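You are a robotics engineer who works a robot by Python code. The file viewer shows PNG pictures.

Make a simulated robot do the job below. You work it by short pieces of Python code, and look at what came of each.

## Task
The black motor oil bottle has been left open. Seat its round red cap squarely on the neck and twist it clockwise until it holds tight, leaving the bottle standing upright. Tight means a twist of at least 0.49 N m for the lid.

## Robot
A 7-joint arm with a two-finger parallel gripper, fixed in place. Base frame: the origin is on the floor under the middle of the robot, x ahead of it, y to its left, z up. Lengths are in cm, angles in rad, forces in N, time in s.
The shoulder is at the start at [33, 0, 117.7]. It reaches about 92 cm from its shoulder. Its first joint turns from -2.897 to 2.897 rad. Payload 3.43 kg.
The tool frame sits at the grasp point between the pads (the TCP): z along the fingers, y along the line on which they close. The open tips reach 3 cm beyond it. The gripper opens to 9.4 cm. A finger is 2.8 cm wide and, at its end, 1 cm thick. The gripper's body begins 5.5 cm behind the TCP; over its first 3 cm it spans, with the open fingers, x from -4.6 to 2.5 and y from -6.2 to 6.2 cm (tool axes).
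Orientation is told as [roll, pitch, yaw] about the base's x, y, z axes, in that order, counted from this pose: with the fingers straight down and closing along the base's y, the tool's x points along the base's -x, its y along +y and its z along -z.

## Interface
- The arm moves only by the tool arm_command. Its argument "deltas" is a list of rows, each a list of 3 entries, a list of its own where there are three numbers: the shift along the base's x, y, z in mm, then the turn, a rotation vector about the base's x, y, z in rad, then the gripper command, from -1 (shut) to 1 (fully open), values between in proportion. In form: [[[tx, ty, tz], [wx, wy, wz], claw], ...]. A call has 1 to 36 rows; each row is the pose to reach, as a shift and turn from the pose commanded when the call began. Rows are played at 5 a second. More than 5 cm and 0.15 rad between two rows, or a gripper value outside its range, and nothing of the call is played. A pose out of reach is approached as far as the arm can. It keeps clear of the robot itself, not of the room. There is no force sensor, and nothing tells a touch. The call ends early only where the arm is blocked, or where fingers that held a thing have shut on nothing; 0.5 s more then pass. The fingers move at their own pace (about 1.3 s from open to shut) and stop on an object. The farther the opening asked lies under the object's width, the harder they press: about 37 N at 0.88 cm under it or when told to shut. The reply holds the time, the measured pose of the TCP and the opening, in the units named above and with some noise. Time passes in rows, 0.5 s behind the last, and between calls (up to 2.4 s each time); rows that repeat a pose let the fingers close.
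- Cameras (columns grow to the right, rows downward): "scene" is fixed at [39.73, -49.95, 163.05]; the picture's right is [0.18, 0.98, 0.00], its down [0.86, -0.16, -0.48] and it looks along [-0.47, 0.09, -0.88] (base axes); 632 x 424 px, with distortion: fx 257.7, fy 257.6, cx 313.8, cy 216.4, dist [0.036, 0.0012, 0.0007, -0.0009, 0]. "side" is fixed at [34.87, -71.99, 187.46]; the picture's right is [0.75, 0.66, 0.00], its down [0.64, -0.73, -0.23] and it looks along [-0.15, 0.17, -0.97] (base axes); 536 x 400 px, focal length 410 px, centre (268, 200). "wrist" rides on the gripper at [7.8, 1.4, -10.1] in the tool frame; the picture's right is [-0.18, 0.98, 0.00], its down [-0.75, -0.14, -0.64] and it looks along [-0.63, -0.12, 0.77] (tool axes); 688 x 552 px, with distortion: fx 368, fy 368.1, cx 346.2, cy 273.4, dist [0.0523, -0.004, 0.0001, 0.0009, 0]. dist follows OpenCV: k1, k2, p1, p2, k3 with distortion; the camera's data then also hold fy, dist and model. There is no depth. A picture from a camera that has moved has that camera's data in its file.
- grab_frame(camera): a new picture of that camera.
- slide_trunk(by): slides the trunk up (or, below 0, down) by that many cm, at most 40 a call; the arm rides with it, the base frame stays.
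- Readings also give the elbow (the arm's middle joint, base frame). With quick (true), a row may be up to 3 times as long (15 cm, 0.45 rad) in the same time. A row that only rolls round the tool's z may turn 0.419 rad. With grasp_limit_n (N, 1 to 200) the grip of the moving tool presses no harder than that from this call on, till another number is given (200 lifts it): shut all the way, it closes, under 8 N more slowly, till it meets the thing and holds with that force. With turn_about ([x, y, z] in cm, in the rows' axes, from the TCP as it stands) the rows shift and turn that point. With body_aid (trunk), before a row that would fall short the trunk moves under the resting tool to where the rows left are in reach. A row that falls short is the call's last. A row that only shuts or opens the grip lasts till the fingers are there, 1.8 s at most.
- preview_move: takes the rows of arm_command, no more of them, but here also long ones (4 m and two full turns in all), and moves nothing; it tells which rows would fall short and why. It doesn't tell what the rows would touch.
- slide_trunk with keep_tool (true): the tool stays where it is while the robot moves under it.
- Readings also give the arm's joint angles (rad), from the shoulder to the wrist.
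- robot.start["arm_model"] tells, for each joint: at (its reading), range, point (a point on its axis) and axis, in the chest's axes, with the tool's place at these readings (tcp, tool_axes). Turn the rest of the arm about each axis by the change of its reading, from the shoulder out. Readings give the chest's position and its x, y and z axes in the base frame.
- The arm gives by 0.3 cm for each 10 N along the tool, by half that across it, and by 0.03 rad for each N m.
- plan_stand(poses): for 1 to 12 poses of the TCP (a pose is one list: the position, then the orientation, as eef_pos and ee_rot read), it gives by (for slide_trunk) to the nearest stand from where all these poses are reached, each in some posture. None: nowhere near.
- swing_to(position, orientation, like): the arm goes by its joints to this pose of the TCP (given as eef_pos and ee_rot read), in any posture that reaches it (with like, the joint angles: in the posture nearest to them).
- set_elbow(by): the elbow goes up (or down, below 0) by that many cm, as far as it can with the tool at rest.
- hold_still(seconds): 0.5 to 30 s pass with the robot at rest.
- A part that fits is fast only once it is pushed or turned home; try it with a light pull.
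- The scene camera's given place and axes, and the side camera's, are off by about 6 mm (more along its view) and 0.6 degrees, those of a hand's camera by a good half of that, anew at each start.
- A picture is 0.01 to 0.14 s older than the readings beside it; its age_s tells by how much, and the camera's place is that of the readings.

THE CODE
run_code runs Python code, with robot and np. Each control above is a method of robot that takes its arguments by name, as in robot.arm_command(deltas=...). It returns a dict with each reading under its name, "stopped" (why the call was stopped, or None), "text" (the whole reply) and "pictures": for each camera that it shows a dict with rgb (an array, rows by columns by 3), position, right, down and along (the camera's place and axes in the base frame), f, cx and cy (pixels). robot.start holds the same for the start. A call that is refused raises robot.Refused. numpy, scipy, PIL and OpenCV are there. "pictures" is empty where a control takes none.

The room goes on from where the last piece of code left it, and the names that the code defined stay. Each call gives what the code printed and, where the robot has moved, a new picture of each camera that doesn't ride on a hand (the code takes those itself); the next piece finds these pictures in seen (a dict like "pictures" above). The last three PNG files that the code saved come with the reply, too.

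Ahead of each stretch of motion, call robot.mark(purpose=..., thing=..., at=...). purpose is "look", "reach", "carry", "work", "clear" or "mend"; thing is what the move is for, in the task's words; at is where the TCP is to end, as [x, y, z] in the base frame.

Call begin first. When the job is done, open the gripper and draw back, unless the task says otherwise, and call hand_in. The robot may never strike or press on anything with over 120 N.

Request:
begin()

```text
The code runs in /workdir/runs/start0.
time_s: 0.0
eef_pos: [0.12, -47.4, 128.15]
ee_rot: [0.001, -0.001, 0.001]
gripper_width: 9.4
joint angles: [1.602, 2.046, 1.319, 1.234, 1.176, 1.939, 0.169]
elbow: [28.5, -32.29, 135.5]
trunk travel left (down, up): [-37.2, 23.8]
chest position: [33.08, 0.0, 117.73]
chest axes: [[1.0, 0.0002, 0.0], [-0.0002, 1.0, 0.0001], [0.0, -0.0001, 1.0]]
at 0 s; pictures: scene, side
```

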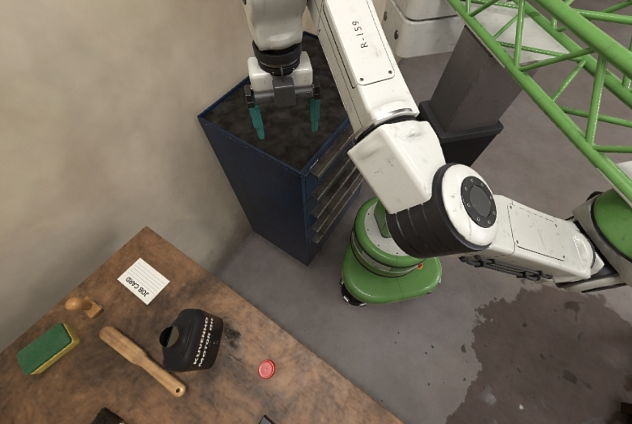

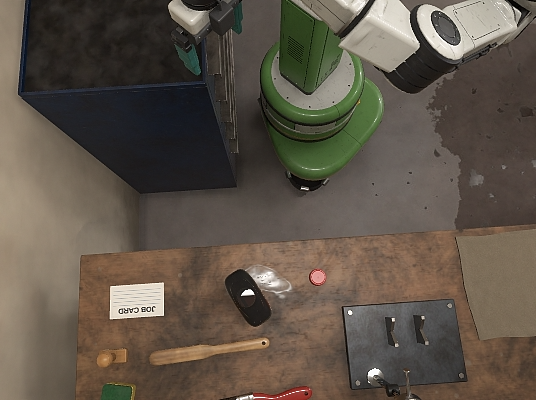

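```python
import numpy as np, cv2
from PIL import Image
s=robot.start
print(s.keys())
for k,v in s.items():
    if k not in('pictures',): print(k,v)
for c,p in s['pictures'].items():
    print(c,{k:v for k,v in p.items() if k!='rgb'})
def crop(p,x0,y0,x1,y1,sc,name):
    im=p['rgb'][y0:y1,x0:x1]
    im=cv2.resize(im,None,fx=sc,fy=sc,interpolation=cv2.INTER_CUBIC)
    Image.fromarray(im).save(name)
crop(s['pictures']['scene'],140,290,300,400,7,'a.png')
crop(s['pictures']['side'],205,250,345,345,8,'b.png')
w=robot.grab_frame(camera='wrist')
print(w['text'])
Image.fromarray(w['pictures']['wrist']['rgb']).save('c.png')
```

```text
dict_keys(['stopped', 'text', 'time_s', 'eef_pos', 'ee_rot', 'gripper_width', 'joint angles', 'elbow', 'trunk travel left (down, up)', 'chest position', 'chest axes', 'pictures', 'arm_model'])
stopped None
text time_s: 0.0
eef_pos: [0.12, -47.4, 128.15]
ee_rot: [0.001, -0.001, 0.001]
gripper_width: 9.4
joint angles: [1.602, 2.046, 1.319, 1.234, 1.176, 1.939, 0.169]
elbow: [28.5, -32.29, 135.5]
trunk travel left (down, up): [-37.2, 23.8]
chest position: [33.08, 0.0, 117.73]
chest axes: [[1.0, 0.0002, 0.0], [-0.0002, 1.0, 0.0001], [0.0, -0.0001, 1.0]]
time_s 0.0
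eef_pos [0.12, -47.4, 128.15]
ee_rot [0.001, -0.001, 0.001]
gripper_width 9.4
joint angles [1.602, 2.046, 1.319, 1.234, 1.176, 1.939, 0.169]
elbow [28.5, -32.29, 135.5]
trunk travel left (down, up) [-37.2, 23.8]
chest position [33.08, 0.0, 117.73]
chest axes [[1.0, 0.0002, 0.0], [-0.0002, 1.0, 0.0001], [0.0, -0.0001, 1.0]]
arm_model {'at': [1.60291, 2.04483, 1.31947, 1.23482, 1.17722, 1.93836, 0.16877], 'range': [[-2.86234, 2.86234], [-1.15192, 2.16421], [-2.56563, 2.56563], [0.03491, 2.56563], [-2.86234, 2.86234], [-2.00713, 2.00713], [-3.00197, 3.00197]], 'point': [[0.0, 0.01, 10.02], [0.0, 0.01, 0.02], [-0.32, -9.88, 5.1], [-4.68, -32.43, 17.79], [-13.28, -37.41, 22.92], [-32.77, -47.29, 30.96], [-32.77, -47.29, 23.96]], 'axis': [[0.0, -0.0001, -1.0], [-0.9995, 0.0321, 0.0], [-0.0286, -0.8892, 0.4566], [-0.2627, -0.4341, -0.8617], [-0.9199, -0.1567, 0.3594], [0.168, -0.9858, 0.0003], [0.0, -0.0003, -1.0]], 'slides': [False, False, False, False, False, False, False], 'tcp': [-32.77, -47.29, 10.46], 'tool_axes': [[-1.0, 0.0, 0.0], [0.0, 1.0, -0.0003], [0.0, -0.0003, -1.0]]}
scene {'position': array([ 39.73, -49.95, 163.05]), 'right': array([0.1796, 0.9837, 0.    ]), 'down': array([ 0.8643, -0.1578, -0.4776]), 'along': array([-0.4698,  0.0858, -0.8786]), 'f': 257.7, 'cx': 313.8, 'cy': 216.4, 'fy': 257.6, 'dist': array([ 0.036 ,  0.0012,  0.0007, -0.0009,  0.    ]), 'model': 'radial', 'age_s': 0.088}
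wrist {'position': array([ -7.41, -45.66, 138.29]), 'right': array([ 1.826e-01,  9.832e-01, -1.000e-04]), 'down': array([ 0.7531, -0.1398,  0.6428]), 'along': array([ 0.632 , -0.1174, -0.766 ]), 'f': 368.0, 'cx': 346.2, 'cy': 273.4, 'fy': 368.1, 'dist': array([ 0.0523, -0.004 ,  0.0001,  0.0009,  0.    ]), 'model': 'radial', 'age_s': 0.028}
side {'position': array([ 34.87, -71.99, 187.46]), 'right': array([0.7511, 0.6602, 0.    ]), 'down': array([ 0.6422, -0.7307, -0.2316]), 'along': array([-0.1529,  0.174 , -0.9728]), 'f': 409.5, 'cx': 268.0, 'cy': 200.0, 'age_s': 0.071}
taken
at 0 s; pictures: a.png, b.png, c.png
```

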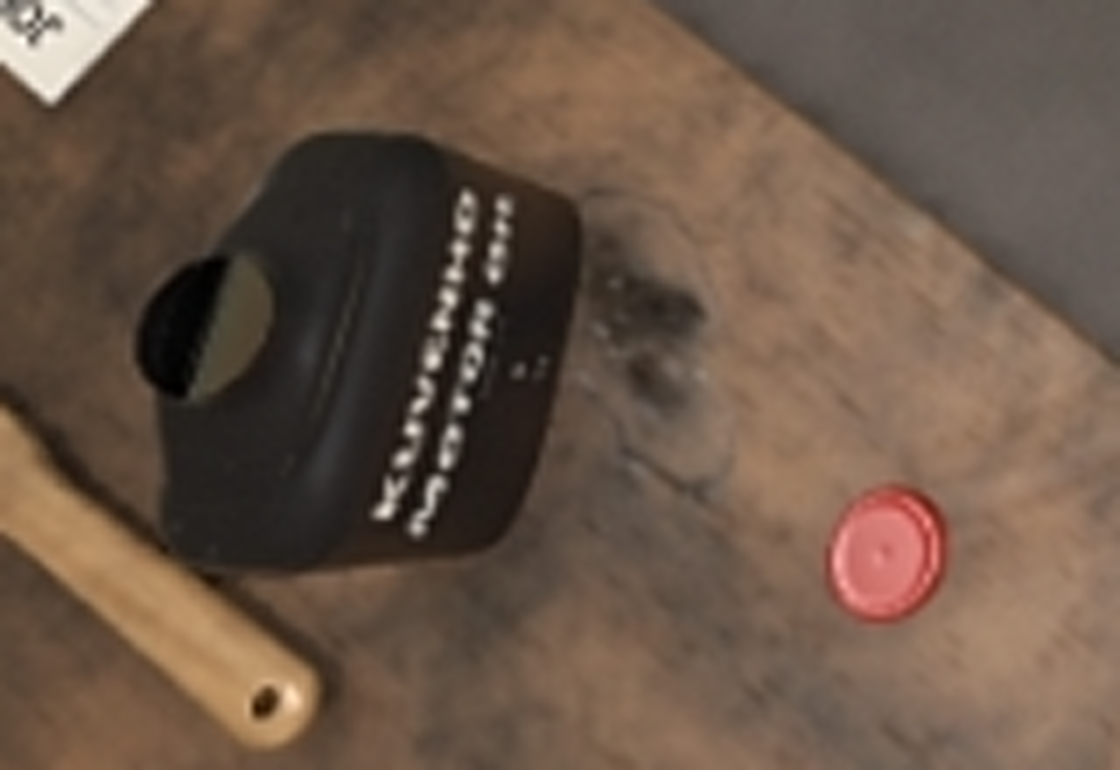

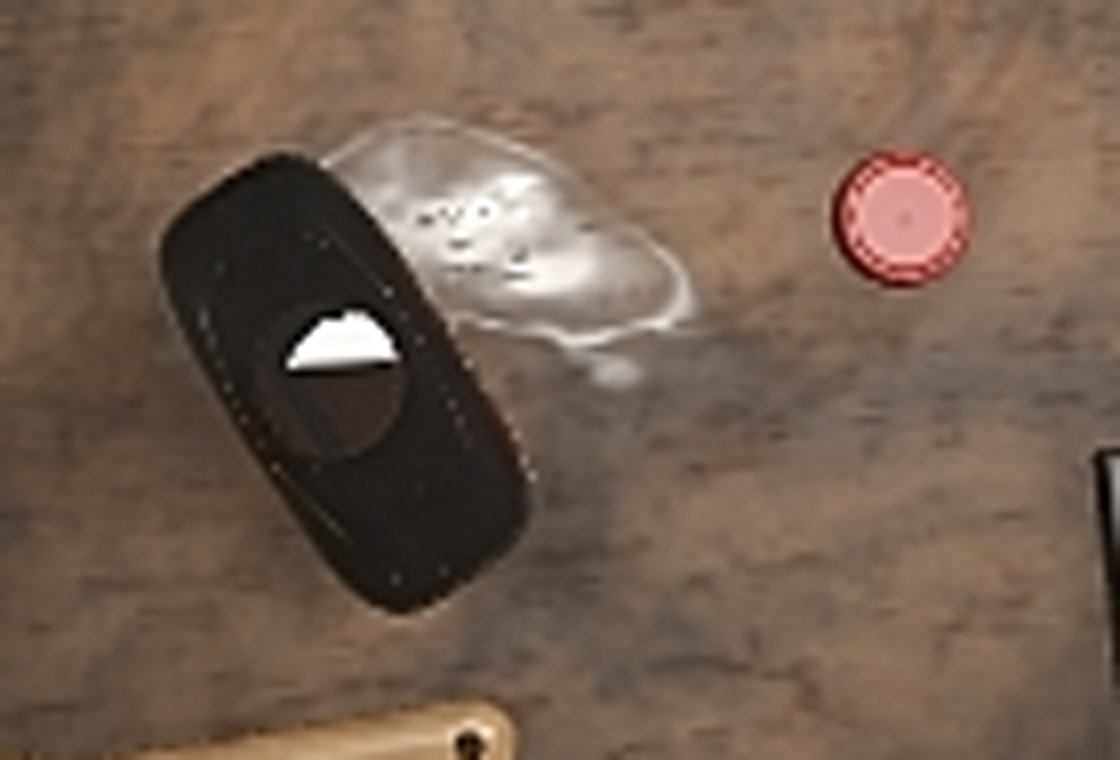

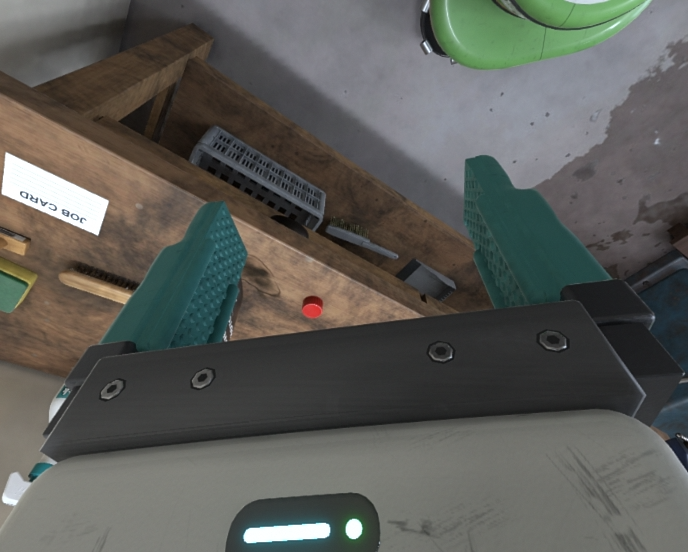

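```python
def K(p): return np.array([[p['f'],0,p['cx']],[0,p.get('fy',p['f']),p['cy']],[0,0,1.]])
def ray(p,u,v):
    d=np.array(p.get('dist',np.zeros(5)),float)
    x,y=cv2.undistortPoints(np.array([[[u,v]]],float),K(p),d)[0,0]
    r=np.array(p['right'])*x+np.array(p['down'])*y+np.array(p['along'])
    return np.array(p['position'],float),r/np.linalg.norm(r)
def proj(p,P):
    P=np.atleast_2d(np.array(P,float))-p['position']
    Rm=np.array([p['right'],p['down'],p['along']])
    q=P@Rm.T
    d=np.array(p.get('dist',np.zeros(5)),float)
    return cv2.projectPoints(q,np.zeros(3),np.zeros(3),K(p),d)[0].reshape(-1,2)
def tri(rs):
    A=np.zeros((3,3));b=np.zeros(3)
    for o,d in rs:
        M=np.eye(3)-np.outer(d,d);A+=M;b+=M@o
    X=np.linalg.solve(A,b)
    return X,[np.linalg.norm(np.cross(X-o,d)).round(2) for o,d in rs]
def onz(p,u,v,z):
    o,d=ray(p,u,v);return o+d*(z-o[2])/d[2]
P0=s['pictures'];sc,sd,wr=P0['scene'],P0['side'],w['pictures']['wrist']
np.set_printoptions(precision=2,suppress=True)
capS=(140+884/7-.5,290+552/7-.5);capD=(205+905/8-.5,250+218/8-.5)
print('cap',tri([ray(sc,*capS),ray(sd,*capD)]),tri([ray(sc,*capS),ray(sd,*capD),ray(wr,312,310)]))
print('neck',tri([ray(sc,140+205/7-.5,290+325/7-.5),ray(sd,205+335/8-.5,250+385/8-.5)]))
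for a,b,c in [((139,258),(110,286),(5,153)),((169,281),(163,283),(108,200)),((147,304),(164,315),(99,235)),((117,279),(110,319),(1,194))]:
    print('card',tri([ray(sc,*a),ray(sd,*b)]),tri([ray(sc,*a),ray(sd,*b),ray(wr,*c)]))
crop(wr,200,220,380,350,6,'c.png')
```

```text
cap (array([ 39.98, -61.15,  93.87]), [np.float64(0.28), np.float64(0.28)]) (array([ 40.04, -61.13,  90.24]), [np.float64(0.63), np.float64(0.55), np.float64(0.26)])
neck (array([ 31.77, -74.5 , 112.22]), [np.float64(0.22), np.float64(0.22)])
card (array([  6.34, -93.72,  92.71]), [np.float64(0.03), np.float64(0.03)]) (array([  4.77, -95.16,  88.57]), [np.float64(0.98), np.float64(0.54), np.float64(0.53)])
card (array([ 14.63, -85.31,  92.33]), [np.float64(0.16), np.float64(0.16)]) (array([ 13.51, -86.3 ,  88.32]), [np.float64(0.91), np.float64(0.55), np.float64(0.51)])
card (array([ 19.77, -90.14,  92.48]), [np.float64(0.17), np.float64(0.17)]) (array([ 18.91, -91.34,  88.47]), [np.float64(0.95), np.float64(0.53), np.float64(0.55)])
card (array([ 11.38, -98.76,  92.38]), [np.float64(0.08), np.float64(0.08)]) (array([  10.11, -100.38,   88.45]), [np.float64(0.9), np.float64(0.58), np.float64(0.46)])
at 0 s; pictures: c.png
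```

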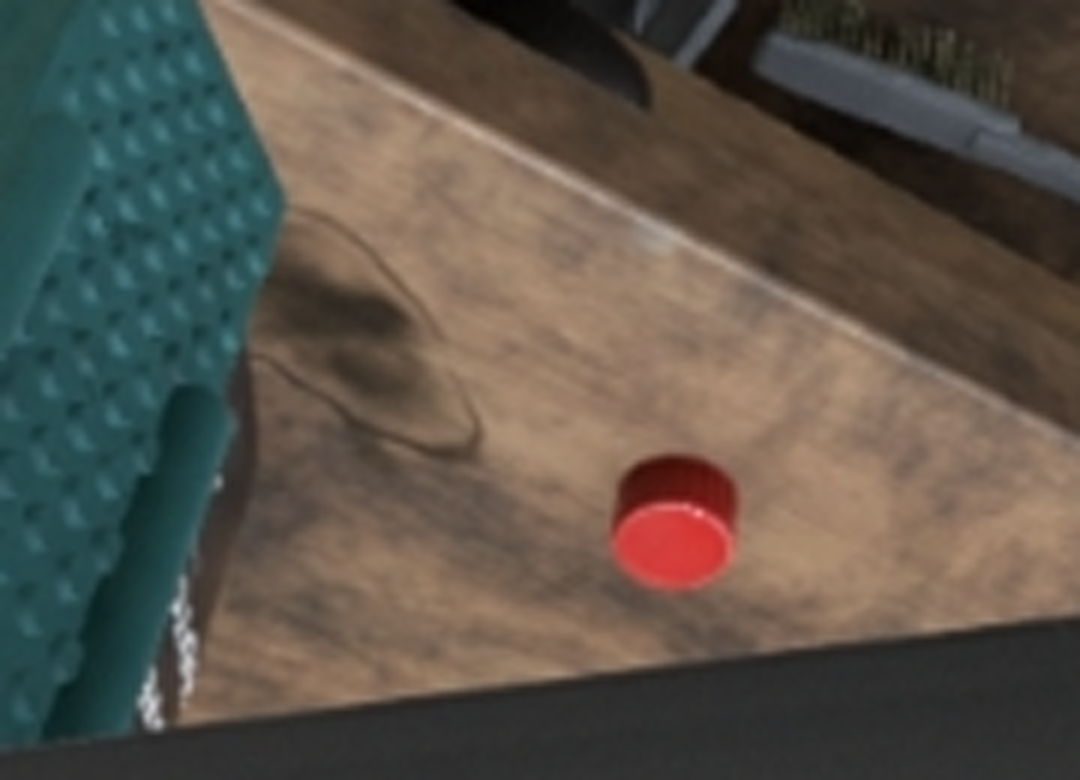

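```python
from scipy.spatial.transform import Rotation as Rot
from scipy.optimize import least_squares
for z in (106,108,110,112):
    print(z,onz(sc,140+205/7-.5,290+325/7-.5,z),onz(sd,205+335/8-.5,250+385/8-.5,z))
for yaw in (0,1.5,3,-1.5):
    r=robot.plan_stand(poses=[[40,-61.1,91.5,0,0,yaw],[31.3,-75,110,0,0,yaw]])
    print(yaw,r['text'])
print(robot.plan_stand(poses=[[31.3,-75,110,0,0,0]])['text'])
print(robot.preview_move(deltas=[[[399,-137,-200],[0,0,0],1],[[399,-137,-366],[0,0,0],1],[[399,-137,-150],[0,0,0],1],[[312,-276,-150],[0,0,0],1],[[312,-276,-180],[0,0,0],1]])['text'])
AM=s['arm_model']
def fk(q,chest=np.array([33.08,0,117.73]),allp=False):
    R=np.eye(3);t=np.zeros(3);pts=[]
    for i in range(7):
        p=np.array(AM['point'][i]);a=np.array(AM['axis'][i]);a=a/np.linalg.norm(a)
        pts.append(R@p+t+chest)
        Ri=Rot.from_rotvec(a*(q[i]-AM['at'][i])).as_matrix()
        t=R@(p-Ri@p)+t;R=R@Ri
    T=R@np.array(AM['tcp'])+t+chest;A=R@np.array(AM['tool_axes']).T
    return (T,A,np.array(pts)) if allp else (T,A)
print(fk(s['joint angles'],allp=True))
```

```text
106 [ 30.56 -77.44 106.  ] [ 31.74 -74.77 106.  ]
108 [ 30.89 -76.48 108.  ] [ 31.82 -74.7  108.  ]
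110 [ 31.21 -75.52 110.  ] [ 31.9  -74.63 110.  ]
112 [ 31.53 -74.55 112.  ] [ 31.97 -74.56 112.  ]
0 by: None
1.5 by: None
3 by: None
-1.5 by: None
by: None
would fall short: row 4, 5 (row 4: the arm is stretched; short by 5.8 cm and 0.0 rad; no clear posture reaches the last pose from here; it does with the tool turned by [-0.524, 0.0, 0.0] rad about the base axes; with body_aid the robot looks for a place from which the rows are in reach)
(array([  0.36, -47.29, 128.26]), array([[-1., -0., -0.],
       [-0.,  1., -0.],
       [ 0., -0., -1.]]), array([[ 33.08,   0.01, 127.75],
       [ 33.08,   0.01, 117.75],
       [ 32.77,  -9.87, 122.84],
       [ 28.43, -32.41, 135.56],
       [ 19.84, -37.4 , 140.7 ],
       [  0.37, -47.3 , 148.76],
       [  0.37, -47.3 , 141.76]]))
at 0 s; pictures: scene, side
```

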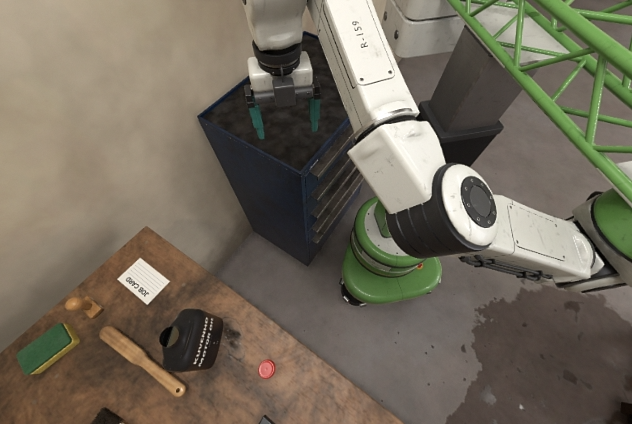

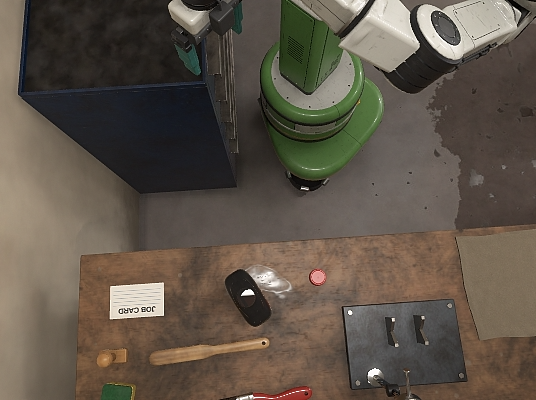

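```python
R0=np.diag([-1.,1,-1])
def Rtool(rpy): return Rot.from_euler('xyz',rpy).as_matrix()@R0
def rpy_of(R): return Rot.from_matrix(R@R0.T).as_euler('xyz')
Rs=Rtool(s['ee_rot']);Ts=np.array(s['eef_pos'])
def toolpt(p,u,v,y,T,R):
    o,d=ray(p,u,v);o=R.T@(o-T);d=R.T@d
    return o+d*(y-o[1])/d[1]
crop(wr,90,180,290,380,5,'a.png');crop(wr,440,135,640,335,5,'b.png')
for uv in [(224,201),(247,253),(206,205),(213,250),(240,282),(170,345),(208,338)]: print('L',uv,toolpt(wr,*uv,-4.7,Ts,Rs))
for uv in [(466,158),(465,215),(472,160),(478,205),(475,250),(505,305)]: print('R',uv,toolpt(wr,*uv,4.7,Ts,Rs))
def Rlean(az,tilt,far=True):
    # fingers point down and towards azimuth az
    h=np.array([np.cos(az),np.sin(az),0]);z=h*np.sin(tilt)+np.array([0,0,-1])*np.cos(tilt)
    x=h*np.cos(tilt)+np.array([0,0,1])*np.sin(tilt)
    if not far:x=-x
    return np.array([x,np.cross(z,x),z]).T
D=np.radians
def row(T,R,g,T0,Rr0): return [list(map(float,(T-T0)*10)),list(map(float,Rot.from_matrix(R@Rr0.T).as_rotvec())),float(g)]
cap=np.array([40,-61.1,89.2]);neck=np.array([31.4,-75.3,108.5])
for far in (True,False):
  for tilt in (25,30,35,40):
    rows=[]
    azs=[-31,-36,-41,-46,-60,-90,-120,-136,-141,-146,-151,-156]
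    R=Rlean(D(-36),D(tilt),far)
    for C in (cap+[0,0,20],cap,cap+[0,0,24]): rows.append(row(C-2*R[:,2],R,1,Ts,Rs))
    for a in azs:
        R=Rlean(D(a),D(tilt),far);rows.append(row(neck-2*R[:,2],R,1,Ts,Rs))
    print(far,tilt,robot.preview_move(deltas=rows)['text'])
```

```text
L (224, 201) [ 0.94 -4.7   3.7 ]
L (247, 253) [-1.78 -4.7   3.65]
L (206, 205) [ 1.64 -4.7   2.15]
L (213, 250) [ 0.31 -4.7   1.09]
L (240, 282) [-1.99 -4.7   1.84]
L (170, 345) [ 0.23 -4.7  -3.35]
L (208, 338) [-1.28 -4.7  -1.85]
R (466, 158) [1.95 4.7  1.65]
R (465, 215) [-0.18  4.7   1.56]
R (472, 160) [2.19 4.7  0.92]
R (478, 205) [1.11 4.7  0.04]
R (475, 250) [-0.71  4.7   0.11]
R (505, 305) [-0.36  4.7  -2.89]
True 25 would fall short: row 15 (row 15: the arm is stretched; short by 0.2 cm and 0.07 rad; the last pose is in reach with the trunk moved by 10.0 cm; with body_aid the robot looks for a place from which the rows are in reach)
True 30 every row is in reach
True 35 every row is in reach
True 40 every row is in reach
False 25 would fall short: row 11, 12, 13, 14, 15 (row 11: joint 7 at its end (1 is at the shoulder); short by 0.3 cm and 0.314 rad; the last pose is in reach with the trunk moved by 10.0 cm; with body_aid the robot looks for a place from which the rows are in reach)
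False 30 would fall short: row 11, 12, 13, 14, 15 (row 11: joint 7 at its end (1 is at the shoulder); short by 0.3 cm and 0.279 rad; the last pose is in reach with the trunk moved by 5.0 cm; with body_aid the robot looks for a place from which the rows are in reach)
False 35 would fall short: row 11, 12, 13, 14, 15 (row 11: joint 7 at its end (1 is at the shoulder); short by 0.3 cm and 0.244 rad; another posture of the arm reaches the last pose; with body_aid the robot looks for a place from which the rows are in reach)
False 40 would fall short: row 11, 12, 13, 14, 15 (row 11: joint 7 at its end (1 is at the shoulder); short by 0.2 cm and 0.227 rad; another posture of the arm reaches the last pose; with body_aid the robot looks for a place from which the rows are in reach)
at 0 s; pictures: scene, side, a.png, b.png
```

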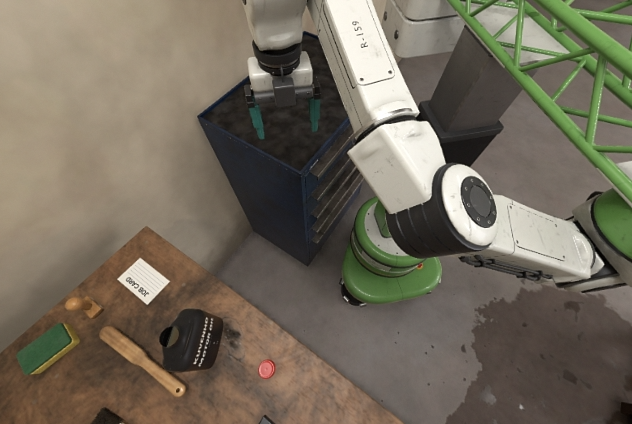

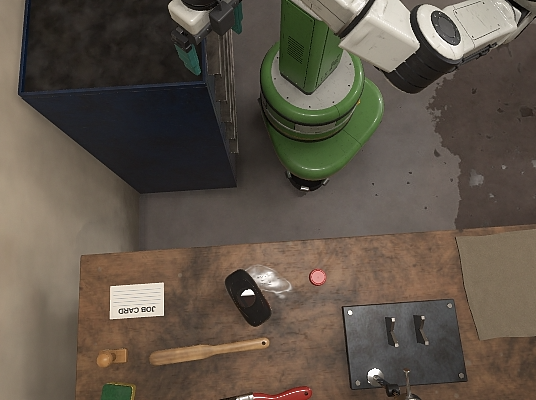

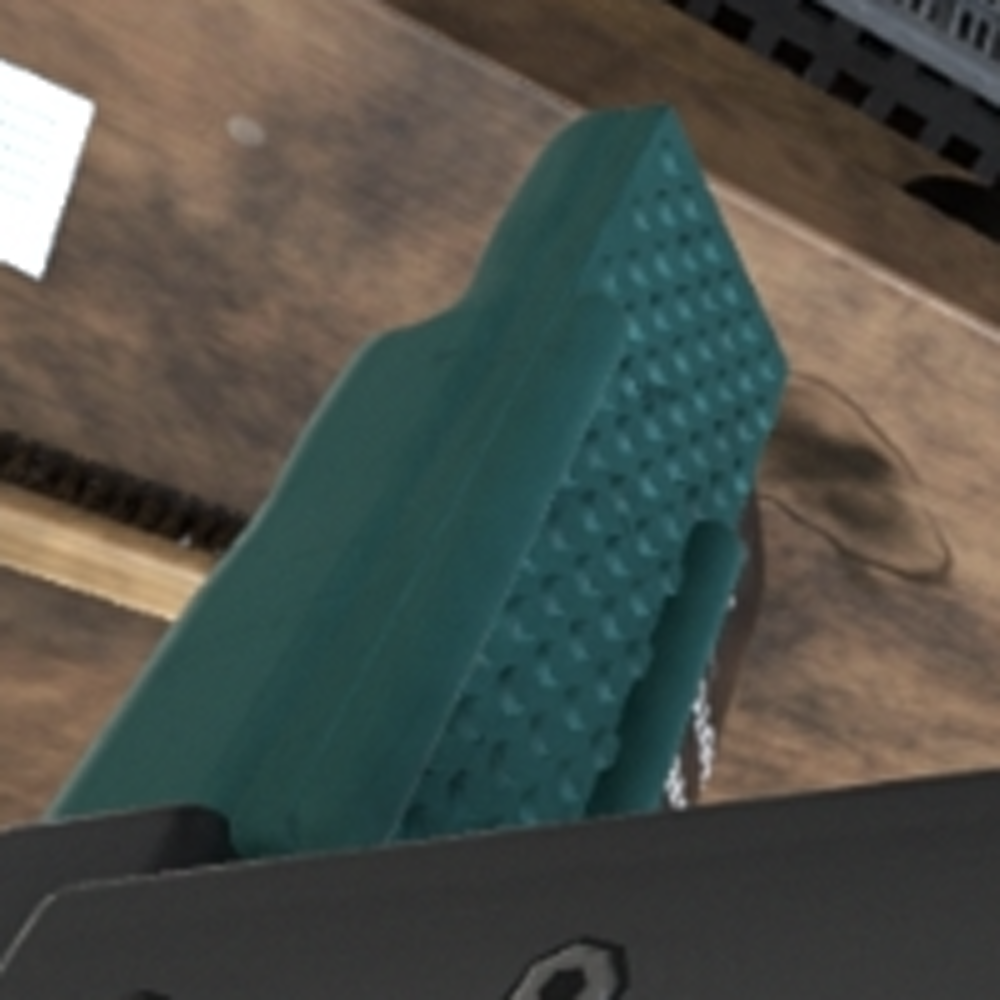

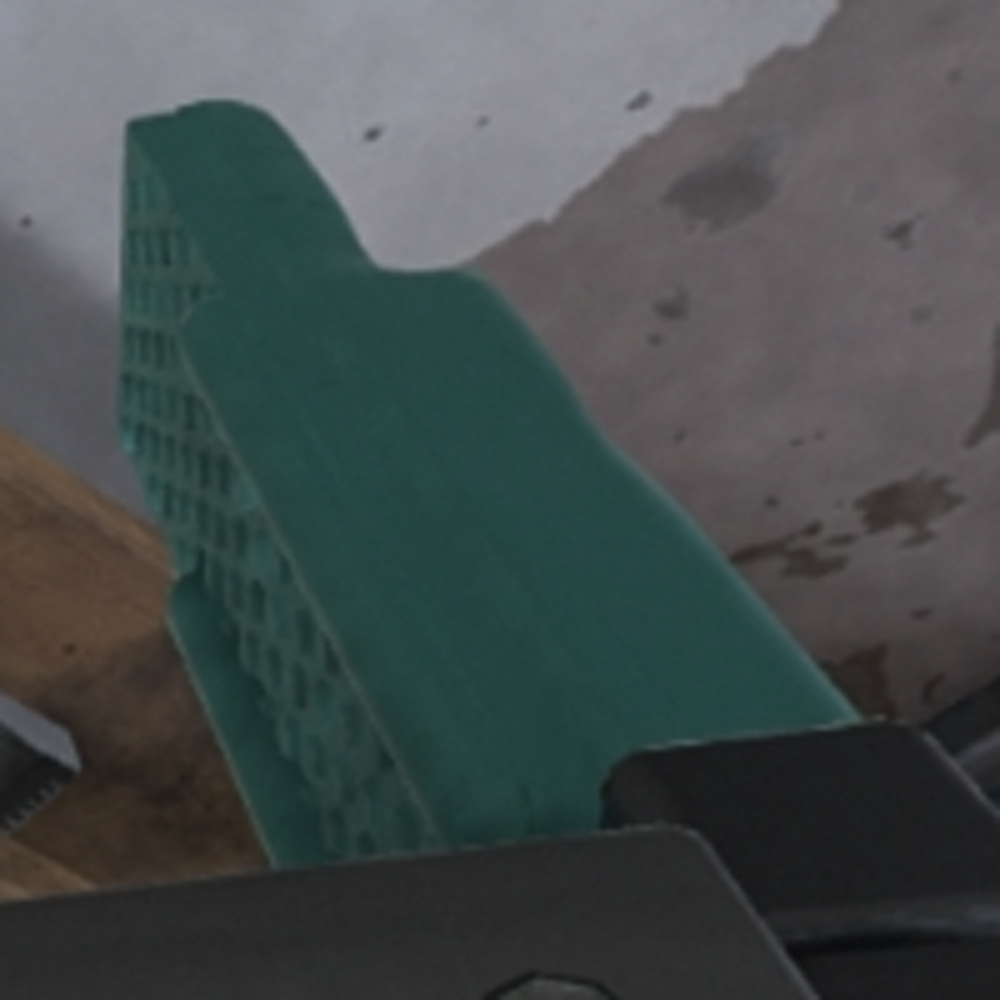

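```python
from scipy.spatial.transform import Slerp
ST={'T':Ts.copy(),'R':R0.copy(),'g':1.0}
LOG=[];PICS=[dict(p=wr,T=Ts,R=Rs,w=9.4)]
def gw(wd): return wd/9.4*2-1
def ease(n,a=0.25):
    t=np.linspace(0,1,400);v=np.minimum(1,np.minimum(t,1-t)/a);v=np.sin(v*np.pi/2)+0.05
    c=np.cumsum(v);c=(c-c[0])/(c[-1]-c[0]);return np.interp(np.arange(1,n+1)/n,t,c)
def seg(T1,R1,g1,n=None,frm=None,vmax=3.5,wmax=0.135):
    T0,Ra,g0=frm if frm else (ST['T'],ST['R'],ST['g'])
    rv=Rot.from_matrix(R1@Ra.T).as_rotvec()
    if n is None: n=max(2,int(np.ceil(1.22*max(np.linalg.norm(T1-T0)/vmax,np.linalg.norm(rv)/wmax))))
    return [(T0+(T1-T0)*u,Rot.from_rotvec(rv*u).as_matrix()@Ra,g0+(g1-g0)*u) for u in ease(n)]
def rows_of(ps): return [row(T,R,float(np.clip(g,-1,1)),ST['T'],ST['R']) for T,R,g in ps]
def play(ps,**kw):
    r=robot.arm_command(deltas=rows_of(ps),**kw)
    ST['T'],ST['R'],ST['g']=ps[-1][0].copy(),ps[-1][1].copy(),ps[-1][2]
    report(r);return r
def report(r):
    T=np.array(r['eef_pos']);R=Rtool(r['ee_rot'])
    ST['Tm'],ST['Rm'],ST['w']=T,R,r['gripper_width']
    e=Rot.from_matrix(R@ST['R'].T).as_rotvec()
    LOG.append((r,ST['T'].copy(),ST['R'].copy()))
    print('t',r['time_s'],'stopped',r['stopped'],'pos',T,'dpos',T-ST['T'],'drot(mrad)',e*1000,'w',r['gripper_width'],'q',r['joint angles'],'elbow',r['elbow'],'chest',r['chest position'])
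    if r['stopped']: print(r['text'])
def snap(name='w.png'):
    p=robot.grab_frame(camera='wrist')['pictures']['wrist']
    PICS.append(dict(p=p,T=ST['Tm'],R=ST['Rm'],w=ST['w']))
    Image.fromarray(cv2.resize(p['rgb'],None,fx=2,fy=2,interpolation=cv2.INTER_CUBIC)).save(name);return p
AZ0=D(-33);TILT=D(30)
Rg=Rlean(AZ0,TILT)
ps=seg(np.array([35.,-59.,115.]),Rg,gw(7.4))
print(len(ps),robot.preview_move(deltas=rows_of(ps))['text'])
robot.mark(purpose='reach',thing='red cap',at=[39.2,-60.6,91.8])
r=play(ps);p1=snap()
```

```text
24 every row is in reach
t 5.3 stopped None pos [ 35.18 -58.8  115.  ] dpos [0.18 0.2  0.  ] drot(mrad) [-2.22 -0.23 -0.64] w 7.52 q [0.904, 1.927, 1.567, 1.765, 1.682, 1.758, -2.051] elbow [51.45, -29.52, 130.64] chest [33.09, 0.0, 117.75]
at 5 s; pictures: scene, side, w.png
```

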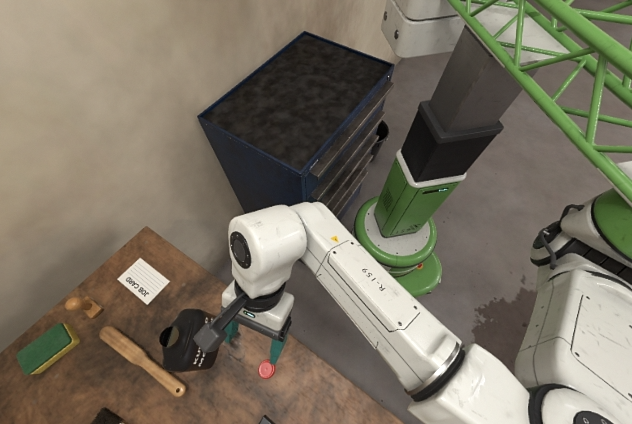

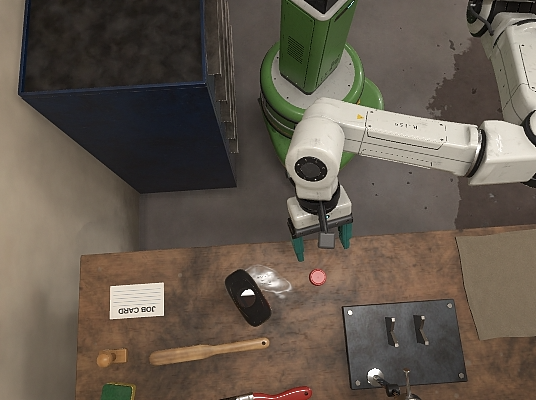

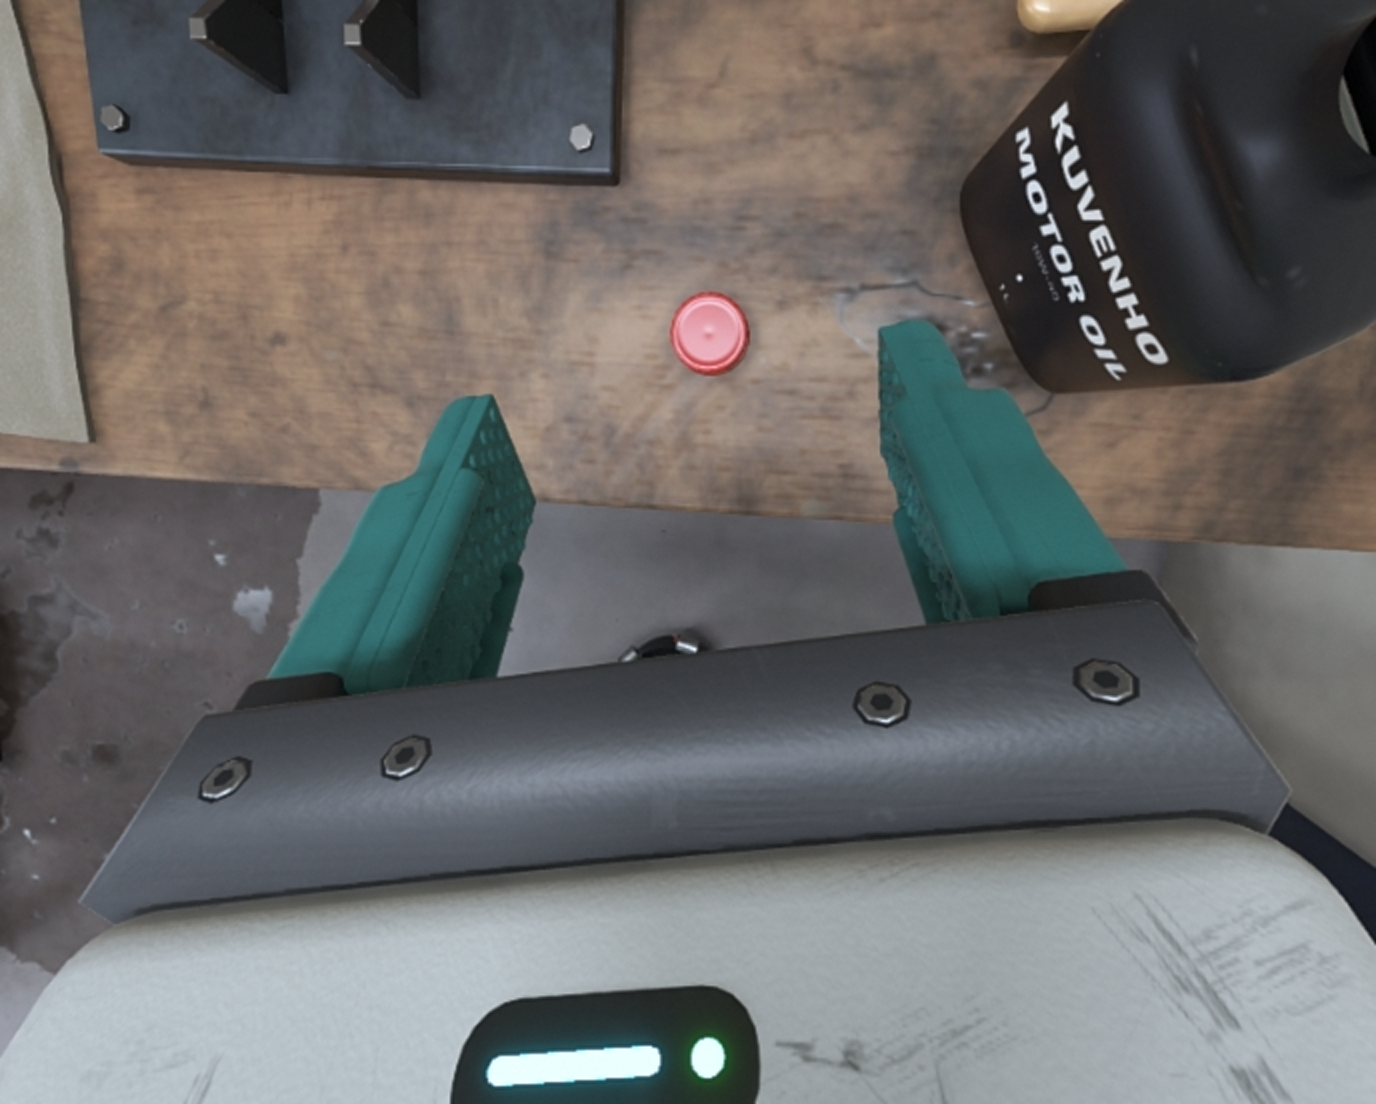

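```python
def cam_in_tool(e):
    p=e['p'];return e['R'].T@(p['position']-e['T']),e['R'].T@np.array([p['right'],p['down'],p['along']]).T
for e in PICS: print(cam_in_tool(e)[0],np.round(cam_in_tool(e)[1],4).tolist())
c0=np.mean([cam_in_tool(e)[0] for e in PICS],0);C0=Rot.from_matrix([cam_in_tool(e)[1] for e in PICS]).mean().as_matrix()
def toolcam(x):
    C=Rot.from_rotvec(x[3:6]).as_matrix()@C0
    return dict(wr,position=c0+x[:3],right=C[:,0],down=C[:,1],along=C[:,2])
h2=lambda u,v:(u/2-.25,v/2-.25)
def grip_res(x,y):
    c=toolcam(x);hw,zt,dw,sx,sz,s1,s2,bx,bz,by,bx2,bz2=y
    res=[]
    for wd,obs in ((9.4,[(223.2,200.4),(247.2,252.6),(465,159),(464,223.6)]),(7.52,[h2(491,394),h2(536,501),h2(879,327),h2(881,452)])):
        k=wd/2+dw
        res+=list(((proj(c,[[hw,-k,zt],[-hw,-k,zt],[hw,k,zt],[-hw,k,zt]])-obs)/0.8).ravel())
    res+=list(((proj(c,[[sx,-s2,sz],[sx,-s1,sz],[sx,s1,sz],[sx,s2,sz]])-[h2(225,778),h2(406,756),h2(882,703),h2(1106,681)])/1.).ravel())
    res+=list(((proj(c,[[bx,-by,bz],[bx,by,bz],[bx2,-by,bz2],[bx2,by,bz2]])-[h2(205,716),h2(1160,600),h2(79,903),h2(1292,790)])/2.).ravel())
    res+=[(zt-3)/.1,(hw-1.3)/.2,dw/.1,(sx-2)/2,(sz+6)/2,(bx-2)/2,(bz+5.5)/1,(bx2-2)/2,(bz2+7)/2]
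    return res
y0=[1.3,3,0,2,-6,2,4,2,-5.5,5,2,-7]
f=lambda v:np.r_[grip_res(v[:6],v[6:]),v[:3]/.35,v[3:6]/.006]
sol=least_squares(f,np.r_[np.zeros(6),y0]);print(sol.x[:3],sol.x[3:6]*1000,sol.x[6:],sol.fun)
XC=sol.x[:6].copy();YG=sol.x[6:].copy()
def fixcam(p,x=None):
    x=XC if x is None else x
    Cw=np.array([p['right'],p['down'],p['along']]).T;R=Cw@C0.T
    C=R@Rot.from_rotvec(x[3:6]).as_matrix()@C0
    return dict(p,position=p['position']+R@x[:3],right=C[:,0],down=C[:,1],along=C[:,2])
print(tri([ray(fixcam(wr),200+673/6-.5,220+546/6-.5),ray(fixcam(p1),*h2(710,332))]))
print(tri([ray(wr,200+673/6-.5,220+546/6-.5),ray(p1,*h2(710,332))]))
for i in range(4): print(robot.grab_frame(camera='wrist')['pictures']['wrist']['position'])
crop(p1,320,130,390,200,12,'a.png')
```

```text
[  7.52   1.76 -10.15] [[-0.1836, -0.7536, -0.6311], [0.983, -0.1399, -0.1188], [0.0013, -0.6422, 0.7665]]
[  7.89   1.35 -10.12] [[-0.1853, -0.7527, -0.6316], [0.9826, -0.1424, -0.1185], [-0.0007, -0.6428, 0.7661]]
[-0.08 -0.08 -0.04] [ 4.26 -0.49 -4.89] [ 1.37  3.    0.02  2.43 -6.25  2.12  3.87  2.29 -5.34  4.68  2.31 -7.22] [-0.17 -0.44  0.15  1.8   0.49  0.12 -0.76 -2.1   0.48 -0.43 -0.24  1.04
 -0.07  0.58 -0.02 -0.41 -0.15 -0.23  0.11 -0.13  0.13  0.18 -0.08  0.15
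 -0.46 -0.16 -0.58  0.28  0.3  -0.46  0.47  0.28  0.02  0.33  0.2   0.21
 -0.13  0.15  0.16  0.15 -0.11 -0.23 -0.22 -0.1   0.71 -0.08 -0.82]
(array([ 40.6 , -61.31,  89.82]), [np.float64(0.1), np.float64(0.1)])
(array([ 40.7 , -61.43,  89.38]), [np.float64(0.18), np.float64(0.18)])
[ 35.93 -60.87 127.72]
[ 35.93 -60.87 127.72]
[ 35.93 -60.87 127.72]
[ 35.93 -60.87 127.72]
at 5 s; pictures: a.png
```

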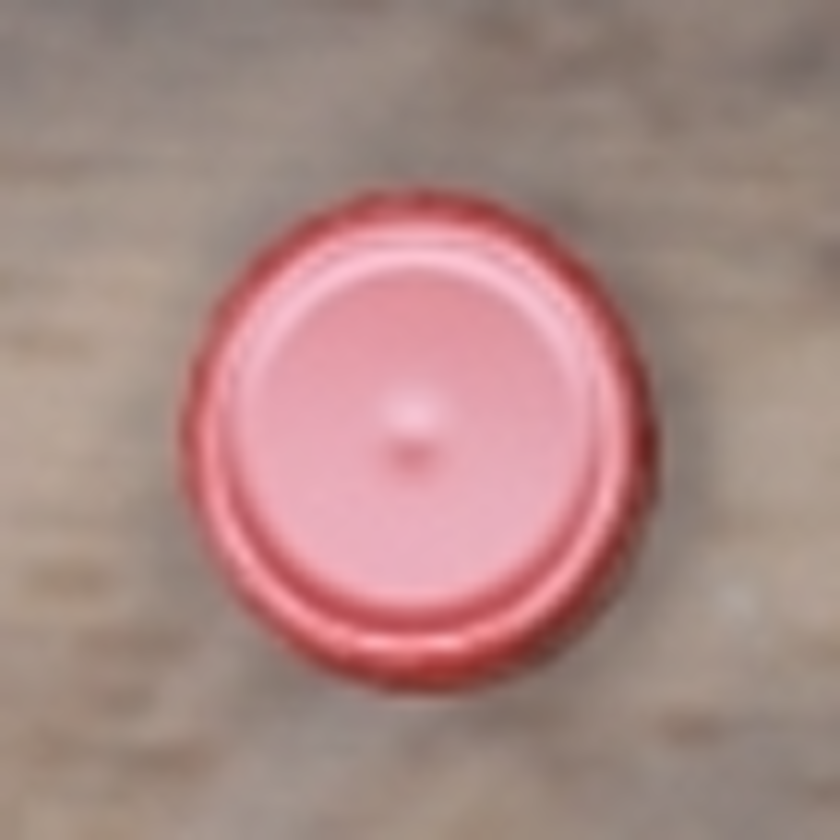

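```python
def tcp_from_cam(p,c=np.array([7.8,1.4,-10.1])):
    R=np.array([p['right'],p['down'],p['along']]).T@C0.T
    return p['position']-R@c,R
for rr,p in ((s,wr),(r,p1)):
    T,A=fk(rr['joint angles'],np.array(rr['chest position']))
    print(rr['eef_pos'],T,tcp_from_cam(p)[0],np.round(rr['ee_rot'],4).tolist(),np.round(rpy_of(A),4).tolist(),np.round(rpy_of(tcp_from_cam(p)[1]),4).tolist(), A.T@(p['position']-T))
print(r['text']); print(w.keys())
g=robot.grab_frame(camera='wrist');print({k:v for k,v in g.items() if k!='pictures'})
```

```text
[0.12, -47.4, 128.15] [  0.36 -47.29 128.26] [  0.4  -47.04 128.19] [0.001, -0.001, 0.001] [-0.0, 0.0004, 0.0007] [0.0001, -0.0005, 0.0019] [  7.77   1.64 -10.03]
[35.18, -58.8, 115.0] [ 35.21 -58.9  115.04] [ 35.26 -58.79 115.07] [0.002, 0.525, 2.566] [0.0028, 0.524, 2.5642] [0.0024, 0.5245, 2.565] [  7.8    1.29 -10.14]
time_s: 5.3
eef_pos: [35.18, -58.8, 115.0]
ee_rot: [0.002, 0.525, 2.566]
gripper_width: 7.52
joint angles: [0.904, 1.927, 1.567, 1.765, 1.682, 1.758, -2.051]
elbow: [51.45, -29.52, 130.64]
joints allow a turn about the tool's z of: [5.061, -0.873]
trunk travel left (down, up): [-37.2, 23.8]
chest position: [33.09, 0.0, 117.75]
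chest axes: [[1.0, 0.0, -0.0001], [0.0, 1.0, 0.0001], [0.0001, -0.0001, 1.0]]
dict_keys(['stopped', 'text', 'taken', 'pictures'])
{'stopped': None, 'text': 'taken', 'taken': ''}
at 5 s; pictures: none, as the robot has not moved
```

```python
ST['T']=ST['T']+[0.2,0.18,0.03]
PICS[0]['Tc'],PICS[0]['Rc']=Ts+[0.2,0.18,0.03],R0
PICS[1]['Tc'],PICS[1]['Rc']=ST['T'].copy(),ST['R'].copy()
def snap(name='w.png'):
    p=robot.grab_frame(camera='wrist')['pictures']['wrist']
    PICS.append(dict(p=p,T=ST['Tm'],R=ST['Rm'],w=ST['w'],Tc=ST['T'].copy(),Rc=ST['R'].copy()))
    Image.fromarray(cv2.resize(p['rgb'],None,fx=2,fy=2,interpolation=cv2.INTER_CUBIC)).save(name)
    rr=LOG[-1][0]
    print('cam-tcp d',tcp_from_cam(p)[0]-ST['T'],'fk d',fk(rr['joint angles'],np.array(rr['chest position']))[0]-ST['T'])
    return p
hv=lambda az:np.array([np.cos(az),np.sin(az),0])
seen1=seen
Tg=np.array([40.55,-61.3,91.3])-1.05*hv(AZ0)
robot.mark(purpose='reach',thing='red cap',at=Tg.tolist())
r=play(seg(Tg+[0,0,4.7],Rg,ST['g']));p2=snap()
```

```text
t 7.2 stopped None pos [ 39.59 -60.77  96.02] dpos [-0.08 -0.04  0.02] drot(mrad) [-0.76 -1.17 -1.63] w 7.52 q [0.869, 1.665, 1.848, 1.763, 1.991, 1.538, -2.11] elbow [54.06, -30.34, 120.4] chest [33.09, 0.0, 117.75]
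cam-tcp d [-0.21 -0.01 -0.09] fk d [-0.02 -0.03  0.  ]
at 7 s; pictures: scene, side, w.png
```

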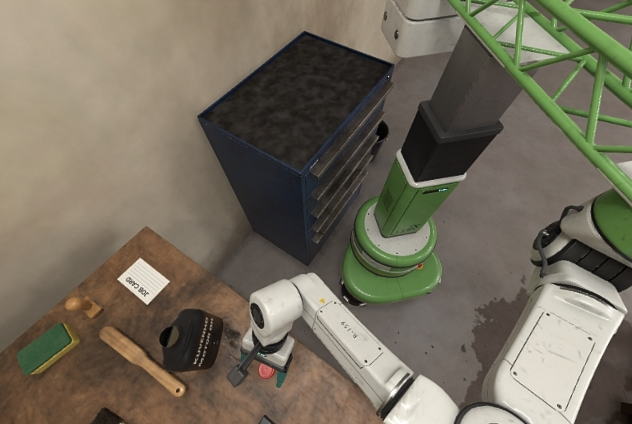

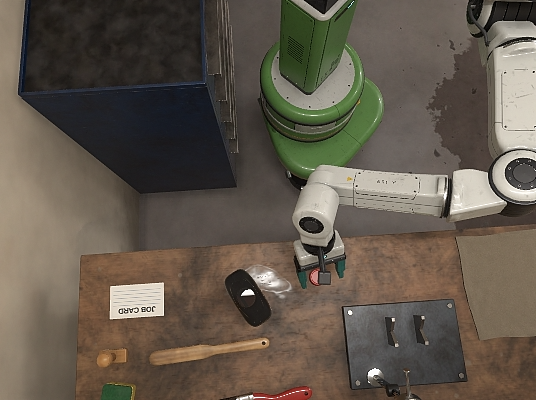

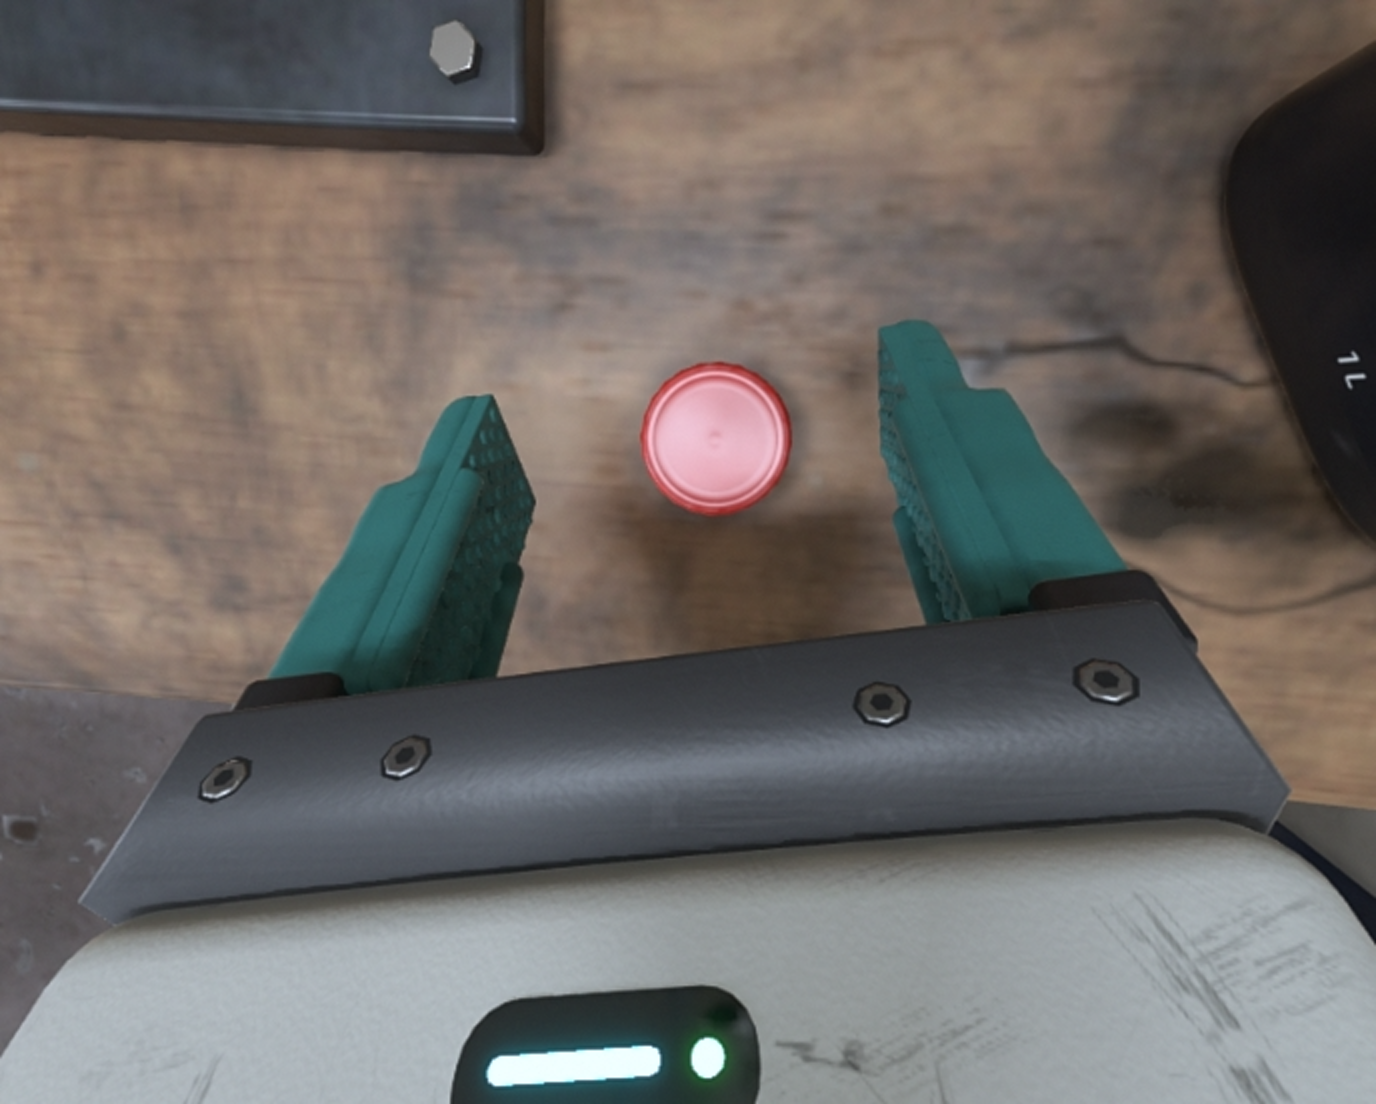

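```python
def camat(T,R,p,x=None):
    x=XC if x is None else x
    C=R@Rot.from_rotvec(x[3:6]).as_matrix()@C0
    return dict(p,position=T+R@(c0+x[:3]),right=C[:,0],down=C[:,1],along=C[:,2])
# prior on the camera's place: the stated one
cn=np.array([7.8,1.4,-10.1])
f=lambda v:np.r_[grip_res(v[:6],v[6:]),(v[:3]+c0-cn)/.3,v[3:6]/.005]
sol=least_squares(f,np.r_[np.zeros(6),y0]);XC=sol.x[:6].copy();YG=sol.x[6:].copy();print(c0+XC[:3],XC[3:]*1000,YG)
def cam(i,x=None):
    e=PICS[i];return camat(e['Tc'],e['Rc'],e['p'],x)
def ortho(p,xs,ys,z):
    X,Y=np.meshgrid(xs,ys);uv=proj(p,np.c_[X.ravel(),Y.ravel(),np.full(X.size,z)]).astype(np.float32).reshape(*X.shape,2)
    return cv2.remap(p['rgb'],uv[...,0],uv[...,1],cv2.INTER_LINEAR)
def hp(im,s1=1.5,s2=10):
    g=cv2.cvtColor(im,cv2.COLOR_RGB2GRAY).astype(np.float32);return cv2.GaussianBlur(g,(0,0),s1)-cv2.GaussianBlur(g,(0,0),s2)
def match(pa,pb,uv,z,half=1.5,srch=1.0,res=.05):
    P=onz(pa,*uv,z);a=np.arange(-half-srch,half+srch+1e-6,res);n=int(round(srch/res))
    A=hp(ortho(pa,P[0]+a,P[1]+a,z))[n:-n,n:-n];B=hp(ortho(pb,P[0]+a,P[1]+a,z))
    m=cv2.matchTemplate(B,A,cv2.TM_CCOEFF_NORMED);j,i=np.unravel_index(m.argmax(),m.shape)
    if not(0<i<2*n and 0<j<2*n):return None,0
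    di=.5*(m[j,i-1]-m[j,i+1])/(m[j,i-1]-2*m[j,i]+m[j,i+1]);dj=.5*(m[j-1,i]-m[j+1,i])/(m[j-1,i]-2*m[j,i]+m[j+1,i])
    return proj(pb,P+[(i+di-n)*res,(j+dj-n)*res,0])[0],m.max()
M12=[]
for uv in [(40,120),(100,120),(160,125),(220,130),(40,190),(110,190),(50,270),(320,40),(400,40),(480,40),(550,40),(320,120),(400,110),(500,110),(560,120),(560,180),(590,225)]:
    q,sco=match(cam(2),cam(1),uv,87.7)
    if sco>.6:M12.append((uv,q));X,e=tri([ray(cam(2),*uv),ray(cam(1),*q)]);print(uv,round(sco,2),X,e[0])
def redmask(im):
    im=im.astype(float);return ((im[...,0]>1.45*im[...,1])&(im[...,0]>1.3*im[...,2])&(im[...,2]>0.8*im[...,1])&(im[...,0]>60)).astype(np.uint8)
def capcont(p,sc=4):
    im=cv2.resize(p['rgb'],None,fx=sc,fy=sc,interpolation=cv2.INTER_CUBIC)
    m=cv2.morphologyEx(redmask(im),cv2.MORPH_OPEN,np.ones((3,3)))
    cs,_=cv2.findContours(m,cv2.RETR_EXTERNAL,cv2.CHAIN_APPROX_NONE)
    c=max(cs,key=cv2.contourArea)[:,0,:];return (c+.5)/sc-.5
def circ(P):
    A=np.c_[2*P[:,:2],np.ones(len(P))];x=np.linalg.lstsq(A,(P[:,:2]**2).sum(1),rcond=None)[0];rr=np.sqrt(x[2]+x[0]**2+x[1]**2)
    return x[:2],round(rr,3),round(np.std(np.linalg.norm(P[:,:2]-x[:2],axis=1)),3)
for z in (89,89.5,90,90.5):
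    print(z,[circ(np.array([onz(cam(i),*uv,z) for uv in capcont(PICS[i]['p'])[::5]])) for i in (1,2)])
print(tri([ray(cam(0),200+673/6-.5,220+546/6-.5),ray(cam(1),354,165.6),ray(cam(2),*h2(715,437))]))
crop(wr,292,287,332,327,24,'a.png')
```

```text
[  7.63   1.47 -10.17] [ 3.93 -0.81 -4.92] [ 1.37  3.01  0.02  2.44 -6.26  2.12  3.86  2.31 -5.35  4.68  2.32 -7.22]
(100, 120) 0.98 [ 54.2  -54.    87.48] 0.03
(160, 125) 0.95 [ 51.73 -56.38  87.44] 0.03
(220, 130) 0.98 [ 49.2  -58.77  87.5 ] 0.03
(40, 190) 0.79 [ 54.1  -48.33  87.51] 0.03
(110, 190) 0.97 [ 51.33 -51.49  87.47] 0.03
(50, 270) 0.96 [ 50.69 -44.98  87.45] 0.02
(320, 120) 0.98 [ 45.91 -63.28  86.99] 0.03
(400, 110) 0.99 [ 43.16 -66.65  87.82] 0.04
(500, 110) 0.98 [ 39.69 -70.29  87.71] 0.04
(560, 120) 0.91 [ 37.34 -72.02  87.83] 0.04
(560, 180) 0.85 [ 34.9  -70.46  87.5 ] 0.03
89 [(array([ 40.4 , -61.37]), np.float64(2.02), np.float64(0.025)), (array([ 40.42, -61.35]), np.float64(2.023), np.float64(0.016))]
89.5 [(array([ 40.34, -61.36]), np.float64(1.994), np.float64(0.025)), (array([ 40.41, -61.39]), np.float64(1.971), np.float64(0.016))]
90 [(array([ 40.28, -61.36]), np.float64(1.967), np.float64(0.025)), (array([ 40.4 , -61.43]), np.float64(1.92), np.float64(0.015))]
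90.5 [(array([ 40.22, -61.35]), np.float64(1.941), np.float64(0.024)), (array([ 40.4 , -61.46]), np.float64(1.868), np.float64(0.015))]
(array([ 40.45, -61.38,  89.93]), [np.float64(0.12), np.float64(0.07), np.float64(0.1)])
at 7 s; pictures: a.png
```

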